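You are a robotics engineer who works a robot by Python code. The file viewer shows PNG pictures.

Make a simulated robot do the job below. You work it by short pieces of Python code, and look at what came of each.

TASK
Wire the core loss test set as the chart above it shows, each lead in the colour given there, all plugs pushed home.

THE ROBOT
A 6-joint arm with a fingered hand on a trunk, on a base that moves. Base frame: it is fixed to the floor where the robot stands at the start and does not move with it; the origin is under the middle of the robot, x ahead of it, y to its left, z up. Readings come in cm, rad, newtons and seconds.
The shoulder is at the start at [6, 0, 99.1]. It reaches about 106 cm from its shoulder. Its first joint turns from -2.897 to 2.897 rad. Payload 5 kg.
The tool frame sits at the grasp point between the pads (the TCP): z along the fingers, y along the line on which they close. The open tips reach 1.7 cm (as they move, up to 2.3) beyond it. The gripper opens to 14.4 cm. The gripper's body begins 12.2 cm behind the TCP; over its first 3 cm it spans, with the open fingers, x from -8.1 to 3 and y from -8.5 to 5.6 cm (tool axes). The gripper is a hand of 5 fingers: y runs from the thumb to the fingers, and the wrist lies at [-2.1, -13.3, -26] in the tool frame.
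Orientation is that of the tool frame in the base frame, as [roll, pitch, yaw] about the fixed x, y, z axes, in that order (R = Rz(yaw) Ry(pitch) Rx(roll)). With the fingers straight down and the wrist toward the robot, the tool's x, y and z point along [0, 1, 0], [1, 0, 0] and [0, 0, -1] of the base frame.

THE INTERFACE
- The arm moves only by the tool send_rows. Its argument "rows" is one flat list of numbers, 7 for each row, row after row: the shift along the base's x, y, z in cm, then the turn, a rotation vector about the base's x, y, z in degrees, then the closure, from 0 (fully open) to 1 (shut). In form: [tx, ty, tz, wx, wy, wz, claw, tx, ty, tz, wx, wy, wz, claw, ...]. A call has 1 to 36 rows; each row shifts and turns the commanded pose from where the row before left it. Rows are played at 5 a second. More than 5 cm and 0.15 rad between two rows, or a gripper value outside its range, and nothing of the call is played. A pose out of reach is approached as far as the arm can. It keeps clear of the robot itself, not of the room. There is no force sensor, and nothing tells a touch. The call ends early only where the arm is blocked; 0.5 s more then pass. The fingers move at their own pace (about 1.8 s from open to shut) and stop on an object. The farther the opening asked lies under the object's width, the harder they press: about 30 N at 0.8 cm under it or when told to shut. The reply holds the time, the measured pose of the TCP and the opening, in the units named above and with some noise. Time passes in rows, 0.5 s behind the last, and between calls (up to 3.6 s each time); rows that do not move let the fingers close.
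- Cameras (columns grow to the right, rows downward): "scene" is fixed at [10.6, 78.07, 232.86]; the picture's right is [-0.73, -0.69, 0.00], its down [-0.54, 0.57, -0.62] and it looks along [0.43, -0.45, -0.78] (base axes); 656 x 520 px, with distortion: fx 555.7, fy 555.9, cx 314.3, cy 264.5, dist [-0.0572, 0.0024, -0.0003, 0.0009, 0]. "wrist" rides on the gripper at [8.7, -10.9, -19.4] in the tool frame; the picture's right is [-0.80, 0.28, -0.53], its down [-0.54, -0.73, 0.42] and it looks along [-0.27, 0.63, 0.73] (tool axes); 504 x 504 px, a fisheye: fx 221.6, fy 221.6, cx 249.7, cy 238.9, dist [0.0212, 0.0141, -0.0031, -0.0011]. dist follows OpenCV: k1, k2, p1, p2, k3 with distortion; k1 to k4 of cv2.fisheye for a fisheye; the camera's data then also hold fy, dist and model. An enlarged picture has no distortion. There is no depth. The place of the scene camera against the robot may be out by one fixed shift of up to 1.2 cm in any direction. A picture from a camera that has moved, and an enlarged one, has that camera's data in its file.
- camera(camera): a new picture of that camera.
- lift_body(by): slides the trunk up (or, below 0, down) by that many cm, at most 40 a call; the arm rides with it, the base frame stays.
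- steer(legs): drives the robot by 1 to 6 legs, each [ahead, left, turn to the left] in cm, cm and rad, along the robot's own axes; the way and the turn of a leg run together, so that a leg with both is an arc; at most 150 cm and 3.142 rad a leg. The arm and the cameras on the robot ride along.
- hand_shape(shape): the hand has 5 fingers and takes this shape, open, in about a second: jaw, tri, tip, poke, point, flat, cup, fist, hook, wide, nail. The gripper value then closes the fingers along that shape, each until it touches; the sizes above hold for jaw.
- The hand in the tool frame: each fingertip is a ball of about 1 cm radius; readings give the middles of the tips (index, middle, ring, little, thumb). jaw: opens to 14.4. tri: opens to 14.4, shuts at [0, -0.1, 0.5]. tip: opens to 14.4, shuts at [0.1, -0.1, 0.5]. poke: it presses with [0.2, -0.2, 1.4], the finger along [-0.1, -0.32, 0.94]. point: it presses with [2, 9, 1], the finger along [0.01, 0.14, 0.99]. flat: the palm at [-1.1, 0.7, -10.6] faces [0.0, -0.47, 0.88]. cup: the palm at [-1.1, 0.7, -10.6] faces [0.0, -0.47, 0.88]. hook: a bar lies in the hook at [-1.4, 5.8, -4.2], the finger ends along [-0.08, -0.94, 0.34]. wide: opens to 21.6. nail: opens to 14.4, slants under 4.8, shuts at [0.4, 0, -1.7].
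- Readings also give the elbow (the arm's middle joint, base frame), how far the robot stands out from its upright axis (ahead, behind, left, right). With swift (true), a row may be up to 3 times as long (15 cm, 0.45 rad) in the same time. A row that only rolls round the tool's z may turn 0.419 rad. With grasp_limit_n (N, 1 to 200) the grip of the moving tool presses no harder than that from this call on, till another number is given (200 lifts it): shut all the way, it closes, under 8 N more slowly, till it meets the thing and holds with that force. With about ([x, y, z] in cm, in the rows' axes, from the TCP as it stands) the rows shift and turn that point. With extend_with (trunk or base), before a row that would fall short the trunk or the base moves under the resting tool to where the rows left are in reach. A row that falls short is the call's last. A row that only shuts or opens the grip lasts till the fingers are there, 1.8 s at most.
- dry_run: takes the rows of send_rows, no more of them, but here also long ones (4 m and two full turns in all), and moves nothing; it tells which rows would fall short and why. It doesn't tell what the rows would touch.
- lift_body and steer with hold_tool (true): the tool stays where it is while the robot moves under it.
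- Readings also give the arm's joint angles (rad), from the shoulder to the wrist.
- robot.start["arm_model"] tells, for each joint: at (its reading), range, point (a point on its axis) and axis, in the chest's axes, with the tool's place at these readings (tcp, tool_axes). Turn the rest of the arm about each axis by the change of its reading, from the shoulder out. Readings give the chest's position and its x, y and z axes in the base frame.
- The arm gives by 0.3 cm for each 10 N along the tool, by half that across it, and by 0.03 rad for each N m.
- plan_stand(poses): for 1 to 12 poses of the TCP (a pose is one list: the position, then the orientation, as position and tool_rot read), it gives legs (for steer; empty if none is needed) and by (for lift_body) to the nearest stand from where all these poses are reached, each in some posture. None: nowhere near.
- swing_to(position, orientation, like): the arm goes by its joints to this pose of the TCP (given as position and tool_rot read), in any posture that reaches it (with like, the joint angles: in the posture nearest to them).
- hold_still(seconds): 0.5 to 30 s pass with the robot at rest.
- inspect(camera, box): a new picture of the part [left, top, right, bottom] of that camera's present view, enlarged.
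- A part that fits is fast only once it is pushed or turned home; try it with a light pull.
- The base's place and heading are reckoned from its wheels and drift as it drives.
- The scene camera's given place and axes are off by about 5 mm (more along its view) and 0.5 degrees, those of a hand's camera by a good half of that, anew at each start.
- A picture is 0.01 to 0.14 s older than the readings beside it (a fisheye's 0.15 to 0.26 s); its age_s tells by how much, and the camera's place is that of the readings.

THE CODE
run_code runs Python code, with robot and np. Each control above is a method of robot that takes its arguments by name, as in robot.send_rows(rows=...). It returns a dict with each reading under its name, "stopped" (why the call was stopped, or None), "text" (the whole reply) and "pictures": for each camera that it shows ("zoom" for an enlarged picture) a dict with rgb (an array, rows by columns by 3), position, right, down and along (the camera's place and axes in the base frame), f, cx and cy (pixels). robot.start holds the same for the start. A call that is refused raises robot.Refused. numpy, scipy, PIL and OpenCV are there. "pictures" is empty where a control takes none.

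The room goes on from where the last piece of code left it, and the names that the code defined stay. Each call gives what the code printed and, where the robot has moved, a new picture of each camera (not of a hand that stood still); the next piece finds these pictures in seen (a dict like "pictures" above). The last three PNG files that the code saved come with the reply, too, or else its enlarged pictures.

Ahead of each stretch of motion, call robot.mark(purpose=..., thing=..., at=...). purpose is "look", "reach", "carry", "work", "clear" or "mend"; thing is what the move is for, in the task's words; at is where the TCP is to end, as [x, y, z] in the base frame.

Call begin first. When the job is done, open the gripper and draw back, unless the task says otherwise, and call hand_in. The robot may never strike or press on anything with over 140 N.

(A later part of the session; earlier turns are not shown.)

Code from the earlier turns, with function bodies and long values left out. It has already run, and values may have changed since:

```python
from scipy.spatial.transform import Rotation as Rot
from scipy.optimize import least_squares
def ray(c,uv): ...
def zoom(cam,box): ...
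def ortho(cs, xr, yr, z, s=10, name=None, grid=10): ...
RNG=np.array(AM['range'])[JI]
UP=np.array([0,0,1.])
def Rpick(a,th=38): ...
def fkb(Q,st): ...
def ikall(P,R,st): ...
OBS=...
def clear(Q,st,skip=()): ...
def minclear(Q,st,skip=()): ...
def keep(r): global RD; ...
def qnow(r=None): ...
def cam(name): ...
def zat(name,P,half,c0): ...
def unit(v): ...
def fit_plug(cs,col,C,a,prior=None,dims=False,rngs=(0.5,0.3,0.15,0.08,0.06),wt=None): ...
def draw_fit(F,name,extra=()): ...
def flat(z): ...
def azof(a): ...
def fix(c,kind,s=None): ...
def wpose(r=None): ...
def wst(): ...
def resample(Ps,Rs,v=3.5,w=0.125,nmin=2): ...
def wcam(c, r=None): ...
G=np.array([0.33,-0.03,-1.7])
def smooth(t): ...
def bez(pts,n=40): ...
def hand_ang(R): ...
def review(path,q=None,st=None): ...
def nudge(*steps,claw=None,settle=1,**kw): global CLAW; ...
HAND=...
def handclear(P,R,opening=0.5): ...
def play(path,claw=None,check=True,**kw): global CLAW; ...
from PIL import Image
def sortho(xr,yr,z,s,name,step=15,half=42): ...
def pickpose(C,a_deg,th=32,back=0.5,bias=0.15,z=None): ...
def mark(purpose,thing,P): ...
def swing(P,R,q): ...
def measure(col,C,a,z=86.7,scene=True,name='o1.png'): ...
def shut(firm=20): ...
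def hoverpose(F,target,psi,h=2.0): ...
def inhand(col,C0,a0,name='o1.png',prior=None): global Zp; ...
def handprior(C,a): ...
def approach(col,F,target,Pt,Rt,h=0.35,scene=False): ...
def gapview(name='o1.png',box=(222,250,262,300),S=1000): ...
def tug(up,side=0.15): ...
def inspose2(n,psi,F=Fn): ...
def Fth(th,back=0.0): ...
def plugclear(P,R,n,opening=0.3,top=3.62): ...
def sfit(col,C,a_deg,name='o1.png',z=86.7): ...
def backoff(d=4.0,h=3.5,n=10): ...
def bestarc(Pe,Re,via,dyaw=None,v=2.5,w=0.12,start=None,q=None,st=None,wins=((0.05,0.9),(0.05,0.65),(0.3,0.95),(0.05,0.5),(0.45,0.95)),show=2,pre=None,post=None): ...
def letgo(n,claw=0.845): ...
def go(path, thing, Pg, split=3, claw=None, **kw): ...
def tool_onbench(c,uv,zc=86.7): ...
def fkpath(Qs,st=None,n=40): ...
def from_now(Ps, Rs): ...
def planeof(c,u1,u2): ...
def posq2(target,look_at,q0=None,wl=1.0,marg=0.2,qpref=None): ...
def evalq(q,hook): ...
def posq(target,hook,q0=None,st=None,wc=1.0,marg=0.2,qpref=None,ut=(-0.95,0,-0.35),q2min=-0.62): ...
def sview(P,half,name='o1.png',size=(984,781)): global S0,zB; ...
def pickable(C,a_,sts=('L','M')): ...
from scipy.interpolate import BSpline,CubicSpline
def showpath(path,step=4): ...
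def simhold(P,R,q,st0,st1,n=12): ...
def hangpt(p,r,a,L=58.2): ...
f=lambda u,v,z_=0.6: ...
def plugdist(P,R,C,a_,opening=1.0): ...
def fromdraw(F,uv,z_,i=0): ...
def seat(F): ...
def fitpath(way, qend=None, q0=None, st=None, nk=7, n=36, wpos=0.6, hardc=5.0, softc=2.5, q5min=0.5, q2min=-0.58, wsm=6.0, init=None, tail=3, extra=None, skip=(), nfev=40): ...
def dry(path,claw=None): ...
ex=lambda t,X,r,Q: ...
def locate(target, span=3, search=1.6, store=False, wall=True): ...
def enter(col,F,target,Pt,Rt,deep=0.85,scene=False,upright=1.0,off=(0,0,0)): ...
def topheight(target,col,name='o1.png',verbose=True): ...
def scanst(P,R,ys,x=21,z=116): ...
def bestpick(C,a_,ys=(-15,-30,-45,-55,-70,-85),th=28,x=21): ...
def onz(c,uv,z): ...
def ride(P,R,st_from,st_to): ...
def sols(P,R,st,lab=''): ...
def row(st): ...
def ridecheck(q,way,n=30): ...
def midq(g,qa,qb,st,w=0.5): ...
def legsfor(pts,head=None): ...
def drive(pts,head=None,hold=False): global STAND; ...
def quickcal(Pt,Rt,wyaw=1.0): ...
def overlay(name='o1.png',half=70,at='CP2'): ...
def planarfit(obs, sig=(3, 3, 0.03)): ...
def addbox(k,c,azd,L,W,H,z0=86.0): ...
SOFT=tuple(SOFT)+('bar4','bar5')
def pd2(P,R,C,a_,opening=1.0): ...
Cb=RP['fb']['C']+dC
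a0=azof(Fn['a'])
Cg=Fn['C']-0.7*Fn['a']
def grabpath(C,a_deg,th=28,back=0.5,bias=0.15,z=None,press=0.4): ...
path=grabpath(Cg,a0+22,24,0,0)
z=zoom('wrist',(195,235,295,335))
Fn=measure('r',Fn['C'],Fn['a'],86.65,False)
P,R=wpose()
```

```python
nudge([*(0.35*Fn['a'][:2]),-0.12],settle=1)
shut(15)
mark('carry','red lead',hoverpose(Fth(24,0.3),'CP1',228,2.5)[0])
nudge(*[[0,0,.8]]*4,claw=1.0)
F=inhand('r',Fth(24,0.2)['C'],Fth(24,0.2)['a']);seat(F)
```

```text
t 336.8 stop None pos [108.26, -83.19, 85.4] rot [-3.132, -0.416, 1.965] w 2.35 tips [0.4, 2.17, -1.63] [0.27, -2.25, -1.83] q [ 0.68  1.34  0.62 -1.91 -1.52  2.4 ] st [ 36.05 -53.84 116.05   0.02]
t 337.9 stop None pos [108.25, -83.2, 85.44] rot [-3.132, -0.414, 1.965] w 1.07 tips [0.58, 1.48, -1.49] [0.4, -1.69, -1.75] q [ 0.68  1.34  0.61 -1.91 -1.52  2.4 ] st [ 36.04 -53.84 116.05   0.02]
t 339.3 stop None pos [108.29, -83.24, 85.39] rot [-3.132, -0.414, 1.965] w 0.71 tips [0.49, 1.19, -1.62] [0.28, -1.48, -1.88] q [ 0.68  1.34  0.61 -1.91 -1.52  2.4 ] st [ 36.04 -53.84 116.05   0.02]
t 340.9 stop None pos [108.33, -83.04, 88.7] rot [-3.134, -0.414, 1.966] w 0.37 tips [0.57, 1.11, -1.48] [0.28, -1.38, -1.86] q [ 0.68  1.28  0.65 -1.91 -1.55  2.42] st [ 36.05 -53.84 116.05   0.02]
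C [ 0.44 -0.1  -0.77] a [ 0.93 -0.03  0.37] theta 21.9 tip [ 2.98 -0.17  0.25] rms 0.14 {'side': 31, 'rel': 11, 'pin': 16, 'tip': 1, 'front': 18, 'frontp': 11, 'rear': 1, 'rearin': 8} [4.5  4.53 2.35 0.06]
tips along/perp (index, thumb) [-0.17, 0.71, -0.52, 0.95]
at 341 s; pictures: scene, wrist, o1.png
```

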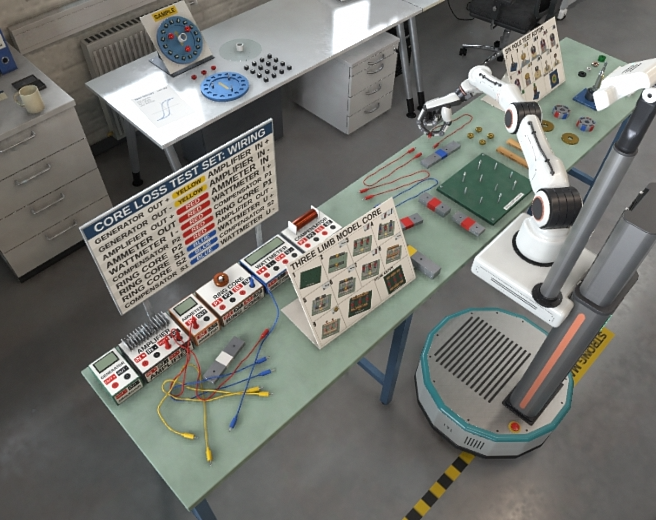

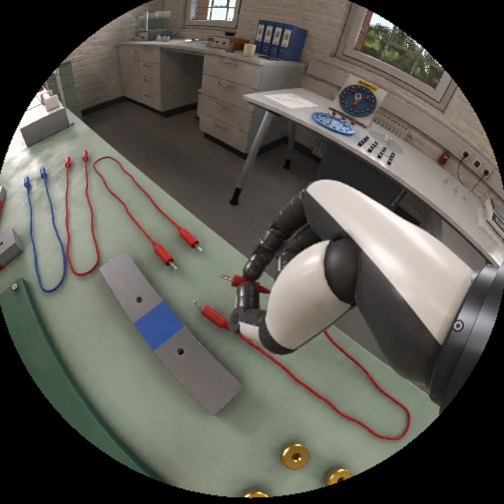

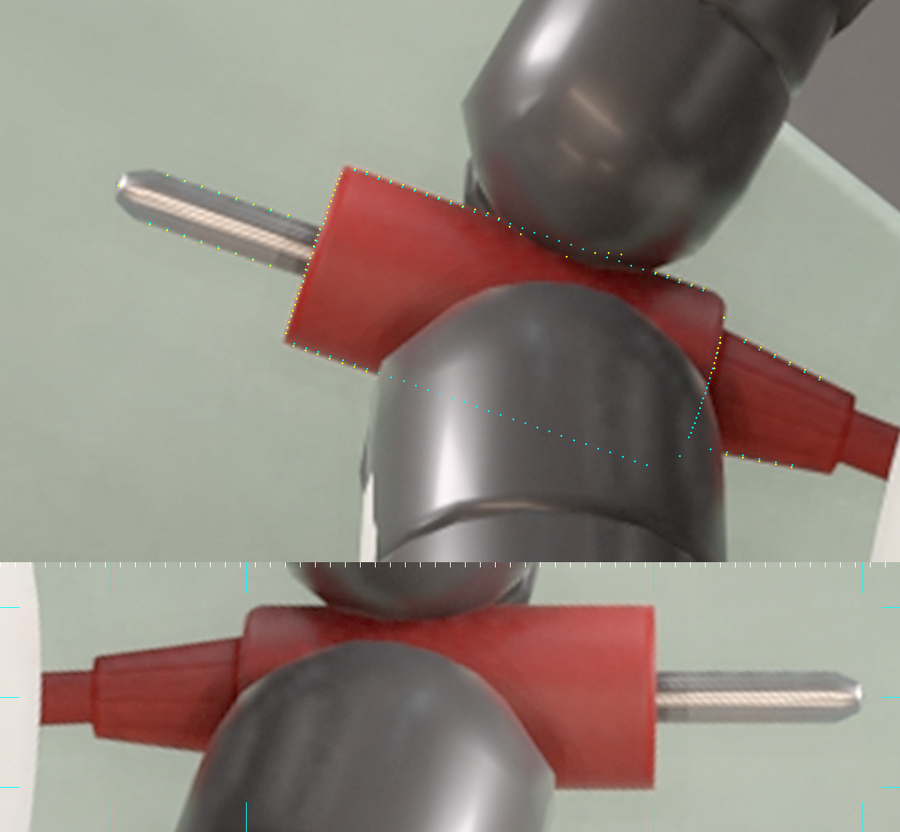

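```python
from scipy.interpolate import PchipInterpolator
def hangv(p,r,F,L=58.2):
    aw=r@F['a'];rear=p+r@(F['C']-2.3*F['a']);el=np.arcsin(np.clip(aw[:,2],-1,1));t=(np.pi/2-el)/np.pi
    h=-aw*[1,1,0];h=h/np.sqrt((h**2).sum(1)+0.15)[:,None]
    return rear+h*(4.5*t)[:,None]+np.outer(-L+9*t*t,UP)
def timed(keys,F,qend=None,q0=None,st=None,nk=14,up=None,wpos=0.7,hang=True,init=None,hardc=5.0,softc=2.5,q5min=0.45,wsm=5.0,extra=None,nfev=40,skip=()):
    # keys: (row, point) for the hanging end (or the pinch); one sample per row; up: (rows, weights) for holding the pin upward
    st=st or wst();q0=qnow() if q0 is None else np.array(q0);pt=(lambda p,r:hangv(p,r,F)) if hang else (lambda p,r:p+r@G)
    rows=[0]+[k[0] for k in keys];W=[pt(*fkb(q0[None],st)[:2])[0]]+[pt(*fkb(np.array(qend)[None],st)[:2])[0] if k[1] is None else np.array(k[1],float) for k in keys]
    n=rows[-1]+1;t=np.arange(n);X=CubicSpline(rows,np.array(W),bc_type='clamped')(t)
    kn=np.r_[[0]*3,np.linspace(0,1,nk-2),[1]*3];B=BSpline.design_matrix(np.clip(t/(n-1),0,1-1e-9),kn,3).toarray();sg=np.sign(q0[4]);free=nk-1-(qend is not None)
    ctrl=lambda x:np.vstack([q0,x.reshape(-1,6)]+([qend] if qend is not None else []))
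    fade=np.clip(np.minimum(t,n-1-t if qend is not None else n)/5,0,1);wu=np.interp(t,*up) if up else 0*t
    def res(x):
        Q=B@ctrl(x);p,r,*_=fkb(Q,st);c=clear(Q,st,skip);Qp=np.vstack([Q[0],Q,Q[-1]]);dr=np.arccos(np.clip((np.einsum('nij,nij->n',r[1:],r[:-1])-1)/2,-1,1-1e-9));dp=np.linalg.norm(np.diff(p,axis=0),axis=1)
        o=[(wpos*(pt(p,r)-X)).ravel(),(wu[:,None]*(r@F['a']-UP)).ravel(),wsm*(np.diff(Q,axis=0)*[1,1,1,.8,.8,.6]).ravel(),6*wsm*np.diff(Qp,2,axis=0).ravel(),10*np.maximum(0,q5min-sg*Q[:,4])*fade,20*np.maximum(0,-0.55-Q[:,1]),20*np.maximum(0,np.maximum(RNG[:,0]+0.15-Q,Q-RNG[:,1]+0.15)).max(1)*fade,20*np.maximum(0,0.5-Q[:,2])*fade,150*np.maximum(0,dr-0.13),6*np.maximum(0,dp-4.4)]
        o+=[np.maximum(0,(softc if k in SOFT else hardc)*fade-v)*fade*1.5 for k,v in c.items() if k not in('floor','cab','leg','endframe','top')]
        if extra: o.append(np.ravel(extra(t,X,p,r,Q)))
        return np.concatenate(o)
    tk=np.array([kn[i+1:i+4].mean() for i in range(nk)])*(n-1)
    ini=[(0,q0)]+list(init or [])+[(n-1,q0 if qend is None else qend)]
    x0=np.array([np.interp(tk,[i[0] for i in ini],[i[1][j] for i in ini]) for j in range(6)]).T[1:1+free].ravel()
    f=least_squares(res,x0,max_nfev=nfev);Q=B@ctrl(f.x);p,r,*_=fkb(Q,st);V=pt(p,r)
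    dr=(Rot.from_matrix(r[1:])*Rot.from_matrix(r[:-1]).inv()).magnitude()
    print('cost %.1f err %.1f step %.1f turn %.3f'%(f.cost,np.linalg.norm(V-X,axis=1).max(),np.linalg.norm(np.diff(p,axis=0),axis=1).max(),dr.max()))
    for i in list(range(0,n,4))+[n-1]: print(i,'g',(p[i]+r[i]@G).round(0),'V',V[i].round(0),'pin',(r[i]@F['a']).round(1),Q[i].round(2))
    return list(p),list(r),Q
st=wst();Ph,Rh=hoverpose(F,'CP1',228,2.6);qe=[q for q in ikall(Ph,Rh,st) if q[4]<0][0];print(qe)
def qat(g,a_,th):
    R=Rpick(a_,th);qs=[q for q in ikall(np.array(g)-R@G,R,st) if q[4]<0];print(g,a_,th,np.round(qs,2));return qs[0] if qs else None
for a_ in (0,30,60,90):
    qat([100,-87,148],a_,105);qat([96,-31,148],a_,105)
```

```text
[-0.41  0.79  1.67 -1.06 -1.26 -0.25]
[100, -87, 148] 0 105 [[ 0.42 -0.05  2.01  0.56 -0.75  1.58]]
[96, -31, 148] 0 105 [[-0.87  0.21  1.72  1.98 -1.94  1.14]]
[100, -87, 148] 30 105 [[ 0.72  0.07  1.88 -0.58 -0.97  2.77]]
[96, -31, 148] 30 105 [[-0.72 -0.12  2.08  1.35 -1.19  1.13]]
[100, -87, 148] 60 105 [[ 0.84  0.4   1.45 -0.8  -1.59 -2.86]]
[96, -31, 148] 60 105 [[-0.36 -0.22  2.18  0.1  -0.7   1.99]]
[100, -87, 148] 90 105 [[ 0.83  0.94  0.59 -0.59 -2.17 -2.14]]
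[96, -31, 148] 90 105 []
at 341 s; pictures: none, as the robot has not moved
```

```python
keys=[(8,(103,-92,53)),(16,(101,-90,79)),(20,(100.5,-86,88)),(24,(99.5,-75,91.5)),(31,(97,-47,92)),(36,(95.6,-33,90)),(40,(95.5,-30.5,86)),(44,(96.3,-35.5,81)),(47,(97.2,-40,77)),(50,(101.5,-41.5,72.5)),(53,(103.5,-37,68)),(59,(103,-27,59)),(72,None)]
Ps,Rs,Q=timed(keys,F,qe,up=([0,8,18,44,56,72],[0,0.3,1.5,1.5,0,0]),init=[(20,[0.5,0,1.95,0.1,-0.8,2.1]),(40,[-0.45,-0.15,2.15,0.3,-0.8,1.7])])
path=list(zip(*from_now(Ps,Rs)))[1:];review(path);print(dry(path))
```

```text
cost 17.6 err 1.3 step 4.1 turn 0.131
0 g [105. -88.  90.] V [106. -92.  34.] pin [-0.4  0.9  0. ] [ 0.68  1.28  0.65 -1.91 -1.55  2.42]
4 g [104. -89.  97.] V [105. -92.  40.] pin [-0.2  1.   0.2] [ 0.74  1.14  0.83 -1.73 -1.55  2.52]
8 g [103. -90. 112.] V [103. -92.  53.] pin [0.  0.9 0.5] [ 0.83  0.87  1.14 -1.42 -1.54  2.67]
12 g [102. -90. 126.] V [102. -91.  67.] pin [0.2 0.6 0.8] [ 0.87  0.59  1.45 -1.1  -1.47  2.79]
16 g [101. -90. 139.] V [101. -90.  79.] pin [0.1 0.3 0.9] [ 0.85  0.36  1.67 -0.77 -1.35  2.85]
20 g [100. -86. 148.] V [100. -86.  88.] pin [-0.   0.1  1. ] [ 0.75  0.17  1.83 -0.52 -1.23  2.85]
24 g [ 99. -75. 152.] V [ 99. -75.  92.] pin [-0.1  0.   1. ] [ 0.58 -0.02  2.   -0.43 -1.18  2.85]
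28 g [ 98. -60. 152.] V [ 98. -59.  92.] pin [-0.1  0.   1. ] [ 0.35 -0.14  2.11 -0.42 -1.16  2.85]
32 g [ 96. -44. 152.] V [ 97. -44.  92.] pin [-0.1 -0.   1. ] [ 0.08 -0.16  2.13 -0.41 -1.16  2.85]
36 g [ 95. -34. 150.] V [ 95. -33.  90.] pin [-0.  -0.1  1. ] [-0.13 -0.1   2.12 -0.37 -1.14  2.81]
40 g [ 95. -31. 146.] V [ 96. -30.  86.] pin [-0. -0.  1.] [-0.18 -0.06  2.15 -0.32 -1.15  2.7 ]
44 g [ 96. -36. 141.] V [ 96. -36.  81.] pin [-0.1  0.2  1. ] [-0.08 -0.07  2.26 -0.27 -1.22  2.46]
48 g [ 98. -40. 135.] V [ 99. -40.  76.] pin [-0.2  0.5  0.8] [ 0.01  0.02  2.27 -0.27 -1.29  2.08]
52 g [101. -37. 128.] V [103. -39.  70.] pin [-0.3  0.8  0.5] [-0.01  0.19  2.16 -0.33 -1.33  1.63]
56 g [101. -30. 120.] V [104. -32.  63.] pin [-0.5  0.9  0. ] [-0.1   0.34  2.06 -0.47 -1.35  1.19]
60 g [ 99. -22. 112.] V [102. -25.  58.] pin [-0.6  0.7 -0.4] [-0.21  0.46  1.99 -0.63 -1.34  0.77]
64 g [ 96. -16. 105.] V [100. -18.  54.] pin [-0.5  0.4 -0.8] [-0.32  0.59  1.9  -0.78 -1.33  0.34]
68 g [ 95. -11. 100.] V [ 98. -11.  51.] pin [-0.2  0.1 -1. ] [-0.4   0.71  1.77 -0.96 -1.3  -0.05]
72 g [96. -9. 98.] V [97. -8. 50.] pin [-0.  0. -1.] [-0.41  0.79  1.67 -1.06 -1.26 -0.25]
72 g [96. -9. 98.] V [97. -8. 50.] pin [-0.  0. -1.] [-0.41  0.79  1.67 -1.06 -1.26 -0.25]
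ok True 72 / 72 qend [-0.41  0.79  1.67 -1.06 -1.26 -0.25] min|q5| 1.13 maxstep [0.07 0.07 0.08 0.08 0.03 0.12] lim 0.15 {'card': 6.0, 'boxes': 4.8, 'bench': 3.7, 'bar2': 3.2, 'coil': 3.0, 'top': 5.8}
True
at 341 s; pictures: scene, wrist
```

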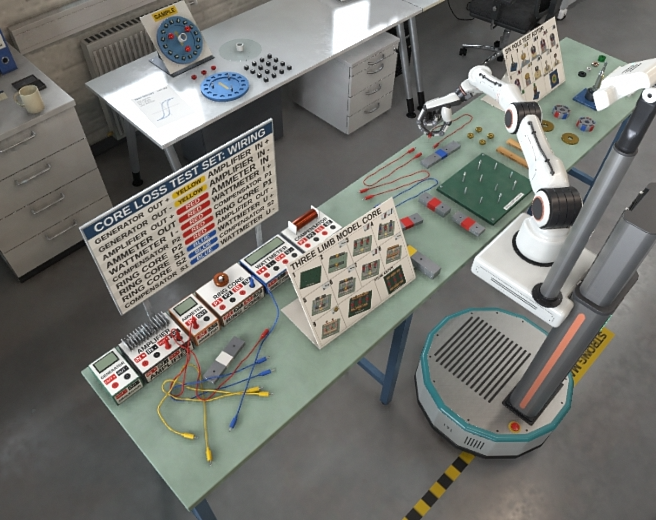

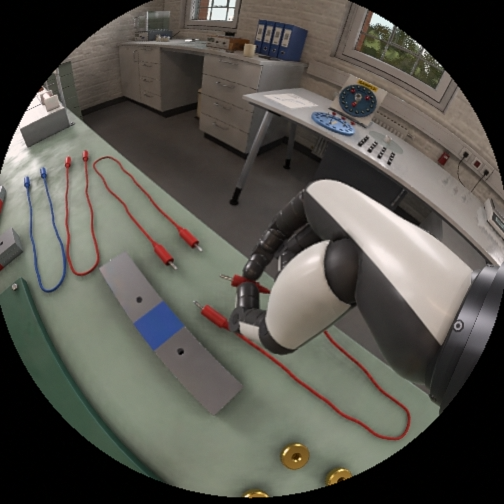

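```python
keys=[(7,(103,-92,52)),(14,(101,-90,78)),(18,(100.5,-86,87.5)),(22,(99.5,-75,91.5)),(28,(97,-48,92)),(33,(95.7,-33,90)),(36,(95.5,-30.5,88.3)),(39,(95.5,-31,85.5)),(43,(96.3,-35.7,81)),(46,(97.2,-40,77)),(49,(101.5,-41.5,72.5)),(52,(103.5,-37,68)),(58,(103,-27,59)),(71,None)]
Ps,Rs,Q=timed(keys,F,qe,up=([0,7,16,42,55,71],[0,0.3,1.5,1.5,0,0]),init=[(i,Q[i+1]) for i in range(8,64,8)],nk=16)
path=list(zip(*from_now(Ps,Rs)))[1:];review(path);assert dry(path)
play(path[:36],1.0)
zz=zoom('scene',(300,130,420,225));Image.fromarray(zz['rgb']).save('o2.png')
play(path[36:]+[path[-1]],1.0)
F=inhand('r',F['C'],F['a']);seat(F)
```

```text
cost 17.9 err 0.9 step 4.5 turn 0.131
0 g [105. -88.  90.] V [106. -92.  34.] pin [-0.4  0.9  0. ] [ 0.68  1.28  0.65 -1.91 -1.55  2.42]
4 g [104. -89.  99.] V [105. -92.  41.] pin [-0.2  1.   0.2] [ 0.75  1.11  0.84 -1.73 -1.56  2.53]
8 g [103. -89. 115.] V [103. -92.  56.] pin [0.  0.9 0.5] [ 0.84  0.81  1.17 -1.4  -1.56  2.69]
12 g [101. -90. 131.] V [101. -91.  71.] pin [0.1 0.6 0.8] [ 0.88  0.53  1.48 -1.03 -1.48  2.81]
16 g [100. -89. 144.] V [101. -89.  83.] pin [0.  0.3 1. ] [ 0.82  0.3   1.7  -0.69 -1.35  2.86]
20 g [ 99. -81. 150.] V [100. -81.  90.] pin [-0.1  0.1  1. ] [ 0.69  0.09  1.89 -0.5  -1.25  2.84]
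24 g [ 98. -67. 152.] V [ 99. -66.  92.] pin [-0.1  0.   1. ] [ 0.46 -0.08  2.06 -0.41 -1.21  2.84]
28 g [ 97. -50. 152.] V [ 97. -49.  92.] pin [-0.1 -0.1  1. ] [ 0.16 -0.16  2.15 -0.36 -1.18  2.85]
32 g [ 96. -36. 150.] V [ 96. -35.  91.] pin [-0.  -0.1  1. ] [-0.09 -0.12  2.13 -0.35 -1.15  2.82]
36 g [ 95. -31. 148.] V [ 95. -30.  88.] pin [-0.  -0.1  1. ] [-0.19 -0.07  2.13 -0.31 -1.13  2.74]
40 g [ 95. -33. 145.] V [ 96. -32.  85.] pin [-0.1  0.   1. ] [-0.16 -0.08  2.2  -0.28 -1.16  2.61]
44 g [ 96. -37. 140.] V [ 96. -37.  80.] pin [-0.1  0.3  1. ] [-0.06 -0.06  2.28 -0.27 -1.23  2.35]
48 g [ 99. -40. 134.] V [100. -41.  74.] pin [-0.2  0.6  0.8] [ 0.03  0.05  2.24 -0.3  -1.29  1.96]
52 g [101. -35. 126.] V [103. -38.  68.] pin [-0.4  0.8  0.4] [-0.02  0.23  2.12 -0.4  -1.33  1.52]
56 g [101. -27. 118.] V [104. -30.  62.] pin [-0.6  0.8 -0.1] [-0.13  0.38  2.03 -0.53 -1.36  1.08]
60 g [ 98. -21. 110.] V [102. -23.  57.] pin [-0.6  0.6 -0.5] [-0.23  0.5   1.96 -0.68 -1.37  0.64]
64 g [ 96. -14. 104.] V [100. -16.  53.] pin [-0.5  0.3 -0.9] [-0.34  0.63  1.86 -0.84 -1.34  0.23]
68 g [ 95. -10.  99.] V [ 98. -10.  51.] pin [-0.1  0.1 -1. ] [-0.41  0.74  1.73 -1.   -1.29 -0.12]
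71 g [96. -9. 98.] V [97. -8. 50.] pin [-0.  0. -1.] [-0.41  0.79  1.67 -1.06 -1.26 -0.25]
ok True 71 / 71 qend [-0.41  0.79  1.67 -1.06 -1.26 -0.25] min|q5| 1.13 maxstep [0.08 0.08 0.09 0.09 0.03 0.11] lim 0.15 {'card': 6.2, 'boxes': 4.8, 'bench': 3.8, 'bar2': 3.3, 'coil': 3.0, 'top': 5.9}
t 349.1 stop None pos [97.02, -25.13, 148.58] rot [-0.054, -1.133, -1.656] w 0.32 tips [0.57, 1.11, -1.48] [0.28, -1.38, -1.86] q [-0.18 -0.07  2.13 -0.32 -1.14  2.75] st [ 35.79 -53.67 116.07   0.02]
  err [-0.08 -0.25 -0.03] [-0.  1. -1.] rows 36
t 357.1 stop None pos [98.16, -2.94, 97.42] rot [3.068, 1.184, -2.332] w 0.25 tips [0.57, 1.11, -1.48] [0.28, -1.38, -1.86] q [-0.41  0.79  1.67 -1.07 -1.26 -0.25] st [ 36.02 -53.61 116.19   0.02]
  err [ 0.13  0.26 -0.19] [-1.  3.  0.] rows 36
C [ 0.46 -0.09 -0.76] a [ 0.93 -0.01  0.36] theta 21.0 tip [ 3.03 -0.11  0.22] rms 0.40 {'side': 24, 'rel': 10, 'pin': 14, 'tip': 1, 'front': 18, 'frontp': 11, 'rear': 1, 'rearin': 2} [1.94 2.73 2.21 0.05]
tips along/perp (index, thumb) [-0.17, 0.71, -0.55, 0.96]
at 357 s; pictures: scene, wrist, o2.png, o1.png
```

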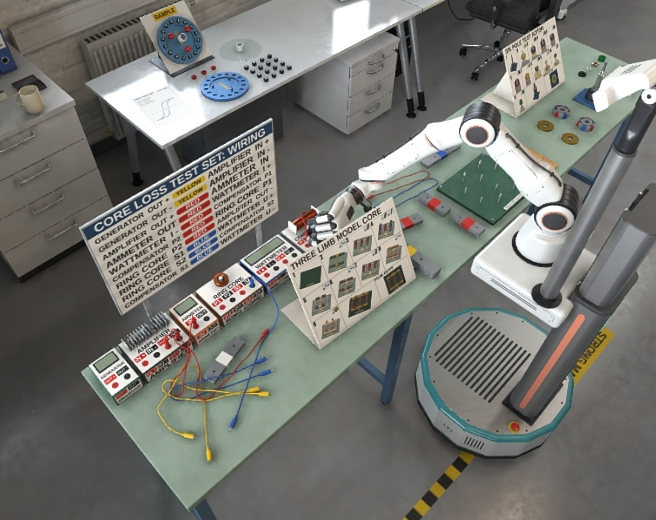

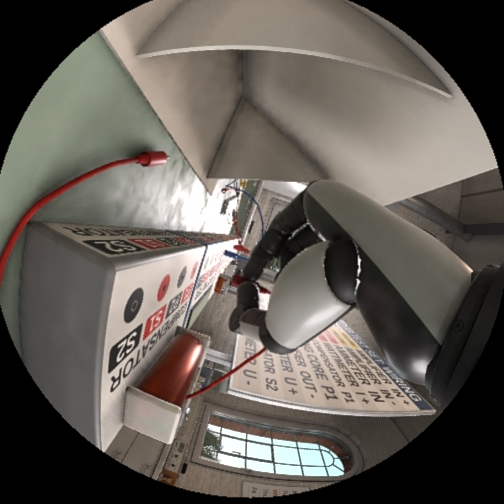

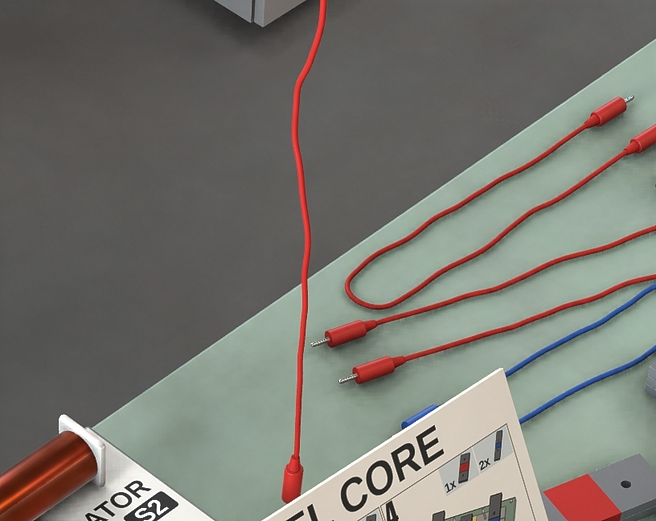

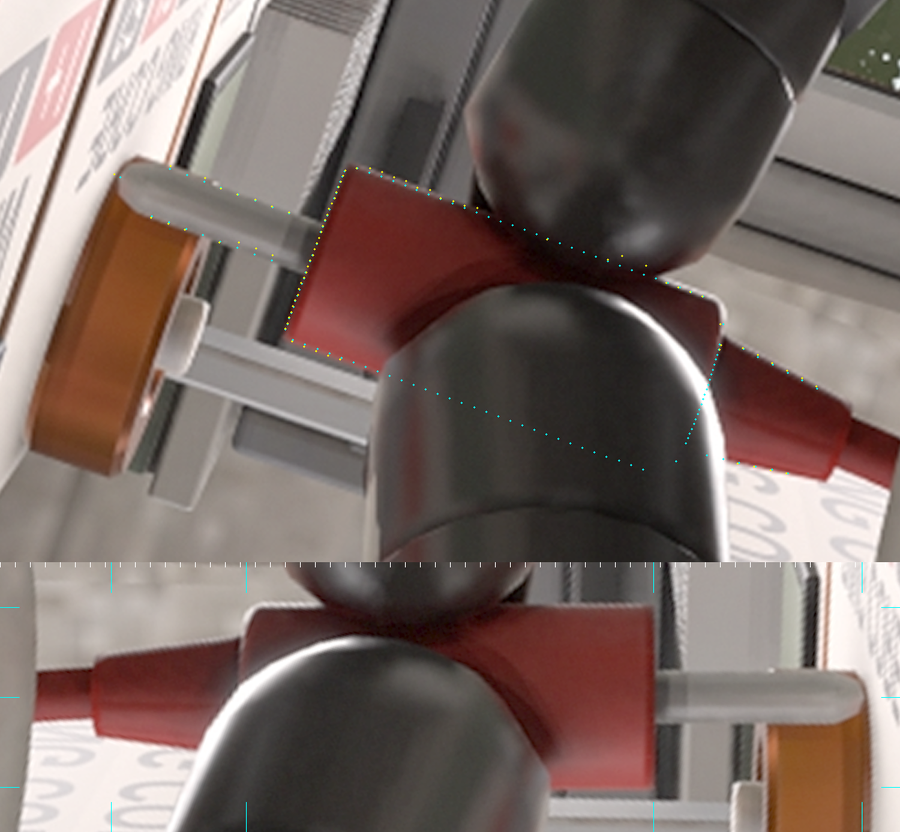

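```python
Pt,Rt,obs=locate('CP1',span=4,store=True)
quickcal(Pt,Rt)
Wf=wcam(cam('wrist'));C=onz(Wf,(152,158),86.65);print(C)
cB=wcam(zat('wrist',C,30,Wf));p1=onz(Wf,(165,158),86.65);p2=onz(Wf,(140,159),86.65)
B5=fit_plug([cB],'r',C,unit(p1-p2),flat(86.65));print(B5['C'],azof(B5['a']),B5['n'],B5['rms']);draw_fit(B5,'o1.png')
for uv in ((100,170),(60,188),(30,212),(10,250),(2,275)): print(onz(Wf,uv,86.2).round(1))
Image.fromarray(Wf['rgb']).resize((1008,1008),Image.LANCZOS).save('o2.png')
sview(np.array([102,-25,92]),20);import shutil;shutil.copy('o1.png','o3.png');draw_fit(B5,'o1.png')
```

```text
pnp ['I+', 'I-', 'U+', 'U-', 'CP1', 'CP2', 'CS1', 'CS2'] e 0.38 shift [-0.38  0.22  0.18]
stand 6 [ 0.12 -4.16 -0.1   0.    0.   -0.04] [ 33.29 -55.55 116.09  -0.02]
[ 88.28 -13.75  86.65]
[ 88.25 -13.55  86.65] 109.56374980183291 [36] [0.14]
[ 90.6 -18.7  86.2]
[ 92.2 -21.4  86.2]
[ 93.5 -23.   86.2]
[ 95.3 -23.9  86.2]
[ 96.5 -24.3  86.2]
at 357 s; pictures: o2.png, o3.png, o1.png
```

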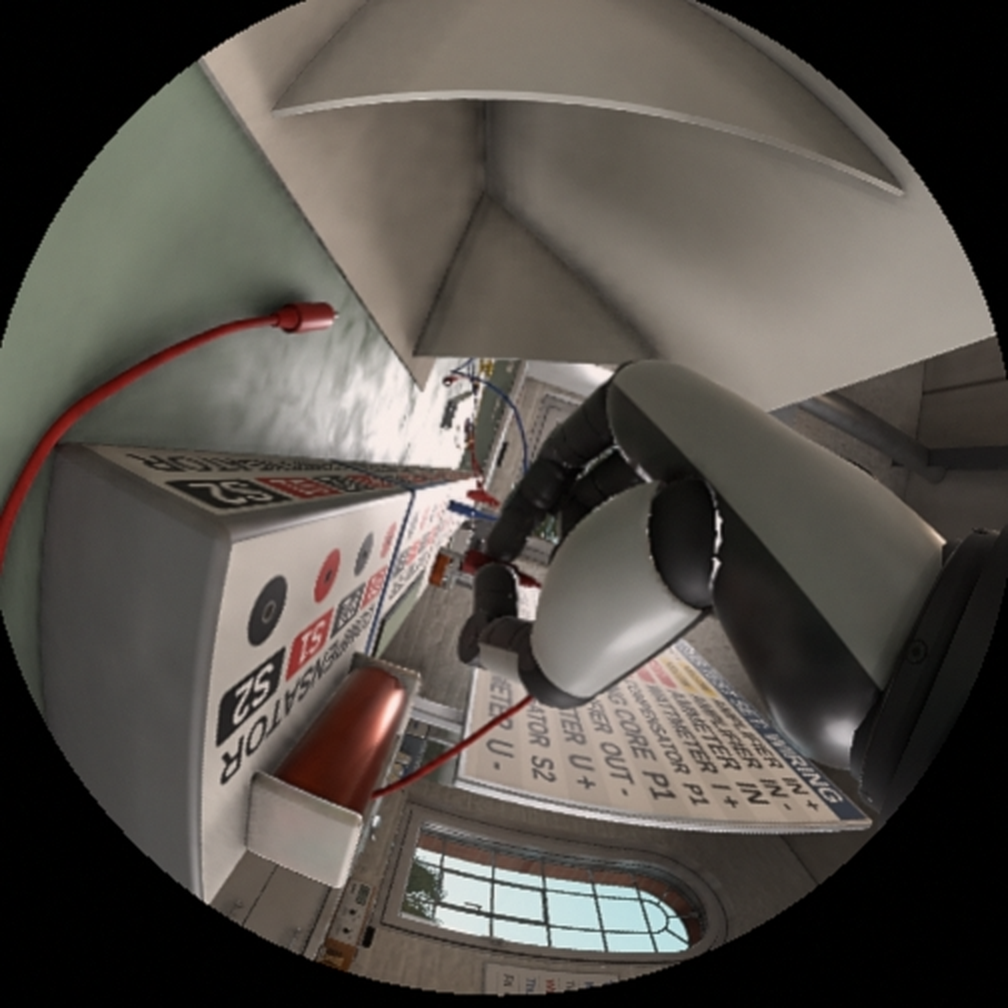

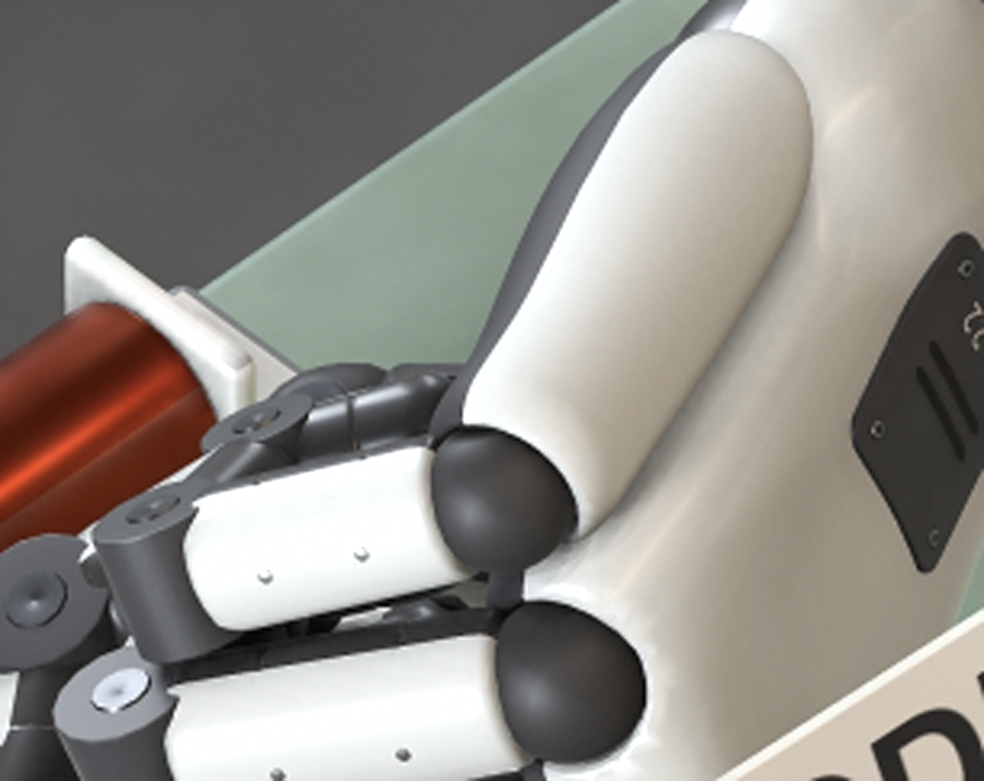

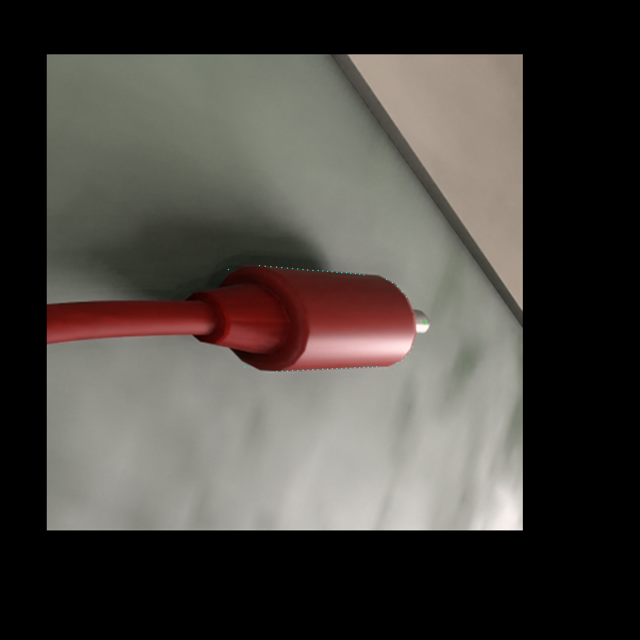

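```python
o,E,L=OBS['card']
def oncard(c,uv):
    p,d=ray(c,np.array(uv,float));t=((o-p)@E[2]+0.3)/(d@E[2]);X=p+t*d;return X,((X-o)@E.T).round(1)
for uv in ((275,111),(415,355),(200,60),(422,390),(487,192),(485,100)): X=onz(Wf,np.array(uv)/2,86.35);print(uv,X.round(1),((X-OBS['cardfoot'][0])@OBS['cardfoot'][1].T).round(1))
for uv in ((902,192),(660,360),(990,336),(780,408)): print(uv,oncard(Wf,np.array(uv)/2))
print(Wf['position']);print(HAND[12:].round(1).tolist())
print(OBS['boxes'])
```

```text
(275, 111) [ 83.3 -20.2  86.4] [34.2 18.3  1.3]
(415, 355) [85.7  5.1 86.4] [ 8.8 18.   1.3]
(200, 60) [ 84.3 -23.6  86.4] [37.4 19.6  1.3]
(422, 390) [87.7 11.4 86.4] [ 2.3 19.4  1.3]
(487, 192) [68.2  7.3 86.4] [8.4 0.3 1.3]
(485, 100) [66.9 -3.9 86.4] [19.7  0.3  1.3]
(902, 192) (array([ 76.79, -19.07, 106.94]), array([33.7, 23.8,  0.3]))
(660, 360) (array([ 78.9 ,   6.78, 105.86]), array([ 7.8, 22.6,  0.3]))
(990, 336) (array([ 80.03, -19.01, 112.84]), array([33.3, 30.5,  0.3]))
(780, 408) (array([ 81.73,  -2.74, 112.82]), array([17. , 30.5,  0.3]))
[ 91.06 -29.83  96.31]
[[0.7, -3.6, -14.3, 2.3], [-1.4, 0.4, -5.0, 1.4], [-1.5, 4.2, -4.7, 1.4], [-3.7, 0.2, -5.9, 1.4], [-3.8, 3.6, -5.5, 1.4], [-5.6, -0.2, -6.9, 1.2], [-5.9, 1.5, -6.0, 1.2], [-2.0, 3.8, -9.5, 2.0], [-5.8, 2.5, -10.5, 2.2], [-5.2, -1.0, -13.5, 2.8], [0.0, 0.5, -13.0, 2.7], [-2.1, -3.5, -16.0, 4.2], [-2.1, -7.0, -18.0, 4.4], [-2.1, -9.5, -21.0, 4.4], [8.9, -11.5, -20.2, 2.0], [5.0, -10.0, -20.0, 1.3]]
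(array([97.2 , 68.53, 85.99]), array([[-0.03, -1.  , -0.  ],
       [ 1.  , -0.03,  0.  ],
       [-0.  , -0.  ,  1.  ]]), array([91.  , 13.05,  5.97]))
at 357 s; pictures: none, as the robot has not moved
```

```python
def gusset(k,tip,top):
    tip=np.array(tip);top=np.array(top);n=OBS['card'][1][0];e=top-tip;e=e-n*(e@n);L=np.linalg.norm(e);e/=L;f=np.cross(n,e);f*=-np.sign(f[0])
    OBS[k]=(tip-0.2*n,np.array([e,f,n]),np.array([L,6.0,0.4]))
gusset('gusR',(83.3,-20.0,86.3),(76.8,-19.2,107));gusset('gusL',(85.7,5.5,86.3),(79.1,6.3,107))
o,E,L=OBS['cardfoot'];OBS['cardfoot']=(o,E,np.array([L[0],19.5,1.35]))
for a_ in (110,120,128,135,145):
  for th in (16,24,32):
    P,R=pickpose(B5['C']-0.5*B5['a'],a_,th,0,0);s=''
    for op in (1.0,0.6):
        o,_=handclear(P,R,op);s+=' | '+' '.join('%s %.1f'%(k,v) for k,v in o.items() if v<3 and k not in('bench','top','cardfoot'))
    qs=[q for q in ikall(P,R,wst()) if q[4]<0];print(a_,th,s,[(q.round(2).tolist(),minclear(q[None],wst(),SOFT)) for q in qs])
```

```text
110 16  | card -1.4 boxes -1.1 gusR 0.8 | card -1.4 boxes -0.9 gusR 1.0 [([-0.64, 0.62, 1.96, -0.33, -0.16, 0.79], ('card', -5.6))]
110 24  | card -2.0 boxes -1.3 gusR -0.2 | card -2.0 boxes -1.1 gusR -0.2 [([-0.58, 0.64, 1.98, -0.67, -0.32, 1.25], ('card', -3.2))]
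110 32  | card -1.0 boxes -2.2 gusR 0.0 | card -1.0 boxes -2.2 gusR 0.0 [([-0.52, 0.68, 1.98, -0.75, -0.51, 1.44], ('card', -1.0))]
120 16  | card -1.9 boxes -1.2 gusR 0.2 | card -1.9 boxes -1.2 gusR 0.2 [([-0.59, 0.64, 1.92, -1.09, -0.24, 1.41], ('card', -3.2))]
120 24  | card -1.3 boxes -1.3 gusR -0.2 | card -1.3 boxes -1.3 gusR -0.2 [([-0.53, 0.67, 1.91, -1.12, -0.42, 1.56], ('card', -1.3))]
120 32  | card 0.3 boxes -2.2 gusR 0.8 | card 0.3 boxes -2.2 gusR 1.1 [([-0.47, 0.72, 1.9, -1.1, -0.59, 1.66], ('card', 0.3))]
128 16  | card -2.0 boxes -1.4 gusR -1.0 | card -2.0 boxes -1.4 gusR -1.0 [([-0.55, 0.66, 1.87, -1.39, -0.35, 1.62], ('card', -2.0))]
128 24  | card -0.4 boxes -1.4 gusR 0.8 | card -0.4 boxes -1.4 gusR 0.9 [([-0.5, 0.7, 1.85, -1.36, -0.52, 1.72], ('card', -0.4))]
128 32  | card 1.4 boxes -2.2 gusR 0.8 | card 1.4 boxes -2.2 gusR 1.1 [([-0.44, 0.76, 1.82, -1.32, -0.68, 1.8], ('card', 1.4))]
135 16  | card -1.3 boxes -1.4 gusR -0.5 | card -1.3 boxes -1.4 gusR -0.5 [([-0.53, 0.69, 1.82, -1.55, -0.45, 1.72], ('card', -1.3))]
135 24  | card 0.5 boxes -1.4 gusR 0.9 | card 0.5 boxes -1.4 gusR 1.3 [([-0.47, 0.74, 1.78, -1.51, -0.61, 1.81], ('card', 0.5))]
135 32  | card 2.5 boxes -2.2 gusR 0.9 | card 2.5 boxes -2.2 gusR 1.3 [([-0.42, 0.8, 1.73, -1.47, -0.78, 1.9], ('gusR', 1.9))]
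145 16  | card -0.1 boxes -1.4 gusR 1.3 | card -0.1 boxes -1.4 gusR 1.3 [([-0.5, 0.73, 1.74, -1.71, -0.6, 1.8], ('card', -0.1))]
145 24  | card 1.9 boxes -1.4 coil 3.0 gusR 1.5 | card 1.9 boxes -1.4 coil 3.0 gusR 1.8 [([-0.45, 0.79, 1.67, -1.67, -0.76, 1.9], ('card', 1.9))]
145 32  | boxes -2.2 coil 2.4 gusR 1.5 | boxes -2.2 coil 2.4 gusR 1.8 [([-0.41, 0.86, 1.6, -1.62, -0.92, 2.0], ('gusR', 2.3))]
at 357 s; pictures: none, as the robot has not moved
```

```python
def bestpick(C,a_,ys=(-48,-56,-64,-72,-80),th=26,x=33):
    P,R=pickpose(np.array([C[0],C[1],86.7]),a_,th);o,_=handclear(P,R,1.0);m=min(v for k,v in o.items() if k not in('bench','top','cardfoot'));b=[]
    for y in ys:
        st=[x,y,116,0];cs_=[minclear(q[None],st,SOFT)[1] for q in ikall(P,R,st) if q[4]<-0.25 and q[2]>0.45 and min((q-RNG[:,0]).min(),(RNG[:,1]-q).min())>0.1]
        if cs_ and max(cs_)>2: b.append(y)
    return ('%d..%d'%(b[0],b[-1]) if b else '-')+('!' if m<0.3 else '')
azs=[-150,-120,-100,-85,-70,-50,-30,0,30,150,180];print(' '*12,''.join('%10d'%a for a in azs))
for C in [(104,-34),(104,-42),(104,-52),(98,-34),(98,-42),(98,-52),(98,-60),(93,-34),(93,-42),(93,-52),(93,-60),(89,-52),(89,-62),(105.8,-77.8)]:
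    print('%-12s'%(C,),''.join('%10s'%bestpick(C,a) for a in azs))
```

```text
-150      -120      -100       -85       -70       -50       -30         0        30       150       180
(104, -34)            -        -!        -!        -!        -!         -         -         -         -  -48..-80         -
(104, -42)            -         -         -         -         -         -         -         -  -48..-80  -48..-80         -
(104, -52)            -         -         -         -         -         -  -48..-48  -48..-80  -48..-80  -48..-80         -
(98, -34)             -        -!        -!        -!         -         -         -         -         -  -48..-80  -48..-64
(98, -42)             -         -         -  -48..-48  -56..-56         -         -         -  -48..-80  -48..-80  -48..-72
(98, -52)             -         -  -48..-48  -48..-56  -64..-64         -  -48..-48  -48..-80  -48..-80  -48..-80  -48..-80
(98, -60)             -         -  -48..-56  -56..-64  -72..-72         -  -48..-56  -48..-80  -48..-80  -48..-80  -56..-80
(93, -34)      -48..-56 -48..-48! -48..-48!  -48..-48  -48..-48         -        -!        -!        -!  -48..-80  -48..-80
(93, -42)      -48..-64  -48..-56  -48..-56  -48..-64  -56..-64        -!        -!        -!  -48..-80  -48..-80  -48..-80
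(93, -52)      -48..-72  -48..-64  -48..-64  -56..-72  -64..-72  -80..-80         -  -48..-80 -48..-80!  -48..-80  -48..-80
(93, -60)      -48..-80  -48..-72  -48..-72  -64..-80  -72..-80        -! -48..-64!        -!         -  -48..-80  -48..-80
(89, -52)      -48..-80  -48..-72  -48..-72  -56..-80 -72..-80!        -!        -! -48..-80! -56..-80!  -48..-80  -48..-80
(89, -62)      -48..-80 -48..-80! -56..-80! -72..-80!        -!        -!        -!        -!        -!  -48..-80  -48..-80
(105.8, -77.8)          -         -         -         -         -         - -48..-72! -48..-80!  -56..-80  -72..-80         -
at 357 s; pictures: none, as the robot has not moved
```

```python
S_=fix(robot.start['pictures']['scene'],'scene')
sortho((52,100),(-75,-15),86.3,18,'o1.png')
ortho([S_],(52,100),(-75,-15),88.5,12,'o2.png',5)
azs=[150,180,210,225,240,270];print(' '*12,''.join('%10d'%a for a in azs))
for C in [(74,-42),(72,-45),(69,-47),(66,-47),(66,-42)]:
    print('%-12s'%(C,),''.join('%10s'%bestpick(C,a) for a in azs))
```

```text
150       180       210       225       240       270
(74, -42)     -48..-80! -48..-80! -48..-80! -48..-80! -48..-80!        -!
(72, -45)     -48..-80! -48..-80! -48..-80! -48..-80! -48..-80!        -!
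(69, -47)     -48..-80! -48..-80!  -48..-80  -48..-80  -48..-80         -
(66, -47)      -48..-80  -48..-80  -48..-80  -48..-80  -48..-80         -
(66, -42)      -48..-80  -48..-80  -48..-80  -48..-80 -80..-80!        -!
at 357 s; pictures: o1.png, o2.png
```

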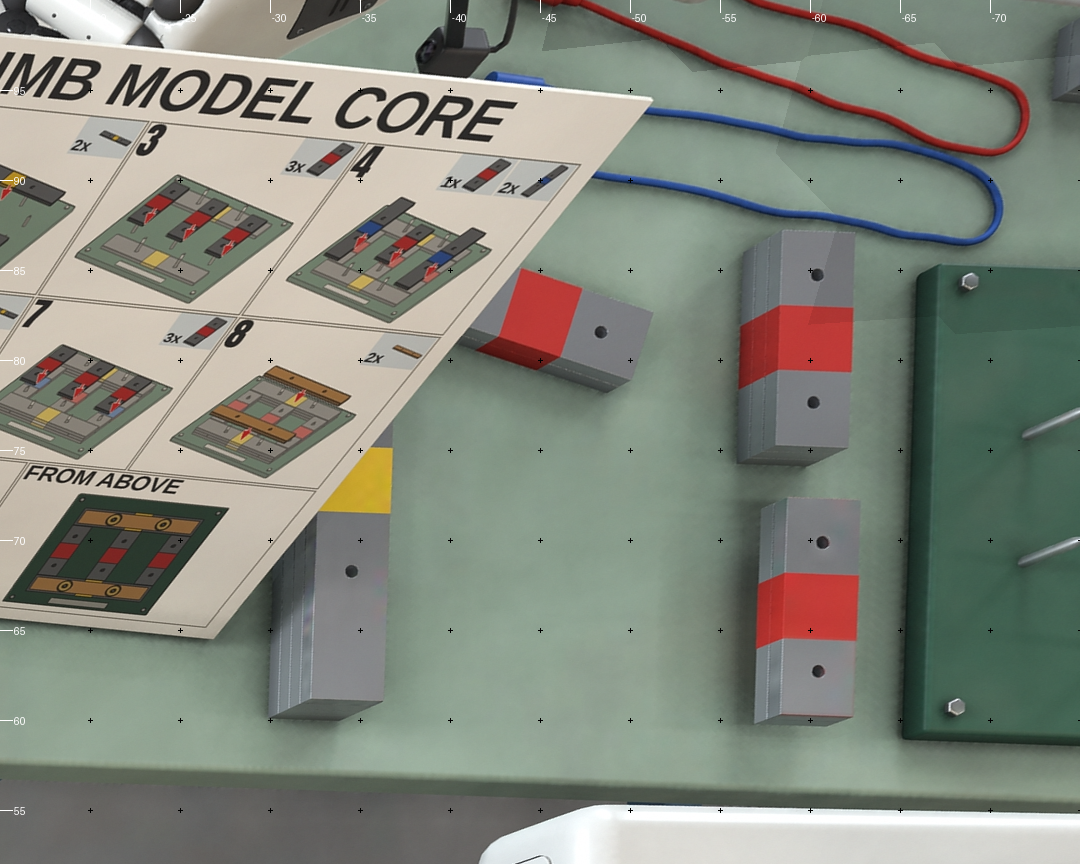

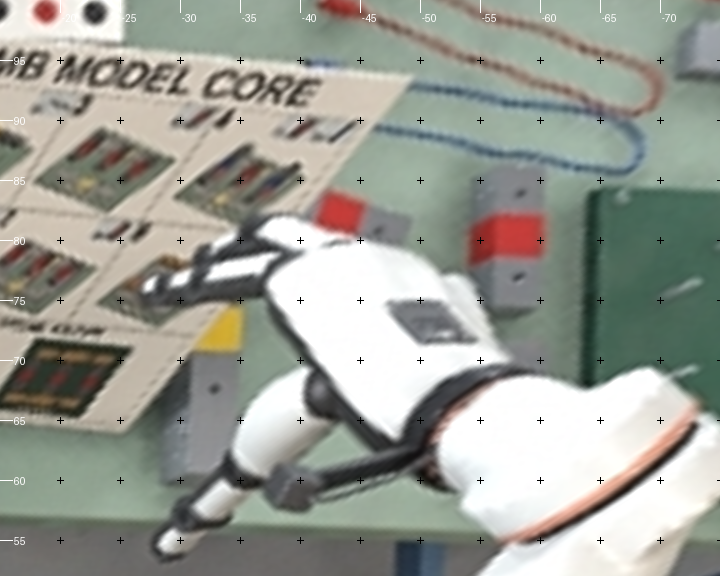

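```python
addbox('bar5',(72,-32),-2,24,4.2,2.4);addbox('bar3',(80,-58),-2,12,4.2,2.4);addbox('bar6',(65.7,-59),-2,12,4.2,2.4);addbox('bar4',(81.7,-43.5),70,12,4.2,2.4);SOFT=SOFT+('bar6',)
OBS['plate']=(np.array([58.5,-65,86.]),OBS['plate'][1],OBS['plate'][2]);print(OBS['plate'])
st=wst()
for g in ([97,-27,146],[82,-42,150],[66,-49,147]):
  for a_ in (30,60,90,120,150,180):
    for th in (80,110):
        R=Rpick(a_,th);qs=[q for q in ikall(np.array(g)-R@G,R,st) if q[4]<0]
        if qs: print(g,a_,th,np.round(qs,2).tolist())
for C in [(72,-43),(70,-44),(67,-47.5)]:
    for a_ in (190,205,220,235):
        P,R=pickpose(np.array([*C,86.7]),a_,26);o,_=handclear(P,R,1.0);print(C,a_,{k:round(float(v),1) for k,v in o.items() if v<2 and k not in('bench','top')},[q.round(2).tolist() for q in ikall(P,R,st) if q[4]<0])
```

```text
(array([ 58.5, -65. ,  86. ]), array([[-0.05, -1.  ,  0.  ],
       [ 1.  , -0.05,  0.  ],
       [ 0.  ,  0.  ,  1.  ]]), array([31.04, 24.02,  7.  ]))
[97, -27, 146] 30 80 [[-0.77, -0.11, 1.87, 1.86, -1.02, 0.3]]
[97, -27, 146] 30 110 [[-0.76, 0.04, 2.02, 1.34, -1.36, 1.33]]
[97, -27, 146] 60 80 [[-0.41, -0.23, 1.98, 0.05, -0.05, 1.44]]
[97, -27, 146] 60 110 [[-0.45, -0.08, 2.16, 0.32, -0.91, 1.95]]
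[97, -27, 146] 90 110 [[-0.17, 0.08, 1.97, -0.51, -1.23, 2.89]]
[97, -27, 146] 120 80 [[-0.03, 0.4, 1.26, -1.18, -1.7, -2.79]]
[97, -27, 146] 120 110 [[-0.07, 0.41, 1.54, -0.68, -1.8, -2.79]]
[97, -27, 146] 150 110 [[-0.11, 0.85, 0.84, -0.41, -2.39, -2.06]]
[82, -42, 150] 30 80 [[-0.73, -0.73, 2.23, 2.09, -1.01, -0.05]]
[82, -42, 150] 30 110 [[-0.71, -0.65, 2.5, 1.35, -1.17, 1.08]]
[82, -42, 150] 60 80 [[0.02, -0.76, 2.25, -1.9, -0.56, -2.64]]
[82, -42, 150] 60 110 [[-0.08, -0.72, 2.53, -0.37, -0.69, 2.52]]
[82, -42, 150] 90 80 [[0.33, -0.39, 2.02, -1.26, -1.5, -2.83]]
[82, -42, 150] 90 110 [[0.26, -0.37, 2.31, -0.69, -1.57, -2.94]]
[82, -42, 150] 120 80 [[0.29, 0.02, 1.64, -0.97, -2.16, -2.61]]
[82, -42, 150] 120 110 [[0.26, 0.02, 1.95, -0.56, -2.24, -2.48]]
[66, -49, 147] 30 80 [[-1.75, -1.21, 2.46, 2.55, -2.43, 0.54]]
[66, -49, 147] 60 80 [[1.18, -1.13, 2.45, -1.05, -1.99, -2.34]]
[66, -49, 147] 90 80 [[0.9, -0.67, 2.27, -0.88, -2.31, -2.47]]
[66, -49, 147] 120 80 [[0.64, -0.3, 2.02, -0.52, -2.86, -2.2]]
(72, -43) 190 {'bar4': -0.2} [[-0.05, 0.65, 1.97, -2.11, -1.36, 1.51]]
(72, -43) 205 {'bar4': 0.5, 'bar5': 1.9} [[-0.14, 0.7, 1.88, -2.21, -1.47, 1.49]]
(72, -43) 220 {'bar4': -0.0, 'bar5': 1.1} [[-0.23, 0.73, 1.81, -2.29, -1.56, 1.45]]
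(72, -43) 235 {'bar4': -0.3, 'bar5': 0.3} [[-0.32, 0.75, 1.78, -2.39, -1.62, 1.39]]
(70, -44) 190 {'bar4': 0.7} [[-0.03, 0.62, 2.04, -2.13, -1.33, 1.47]]
(70, -44) 205 {'bar4': 1.8} [[-0.12, 0.66, 1.95, -2.22, -1.43, 1.45]]
(70, -44) 220 {'bar4': 1.5} [[-0.22, 0.69, 1.89, -2.31, -1.52, 1.42]]
(70, -44) 235 {'bar4': 1.3, 'bar5': 1.3} [[-0.31, 0.71, 1.86, -2.41, -1.57, 1.36]]
(67, -47.5) 190 {} [[0.05, 0.57, 2.13, -2.18, -1.31, 1.4]]
(67, -47.5) 205 {} [[-0.05, 0.61, 2.06, -2.28, -1.39, 1.38]]
(67, -47.5) 220 {} [[-0.16, 0.63, 2.01, -2.37, -1.46, 1.34]]
(67, -47.5) 235 {} [[-0.26, 0.64, 1.99, -2.47, -1.5, 1.28]]
at 357 s; pictures: none, as the robot has not moved
```

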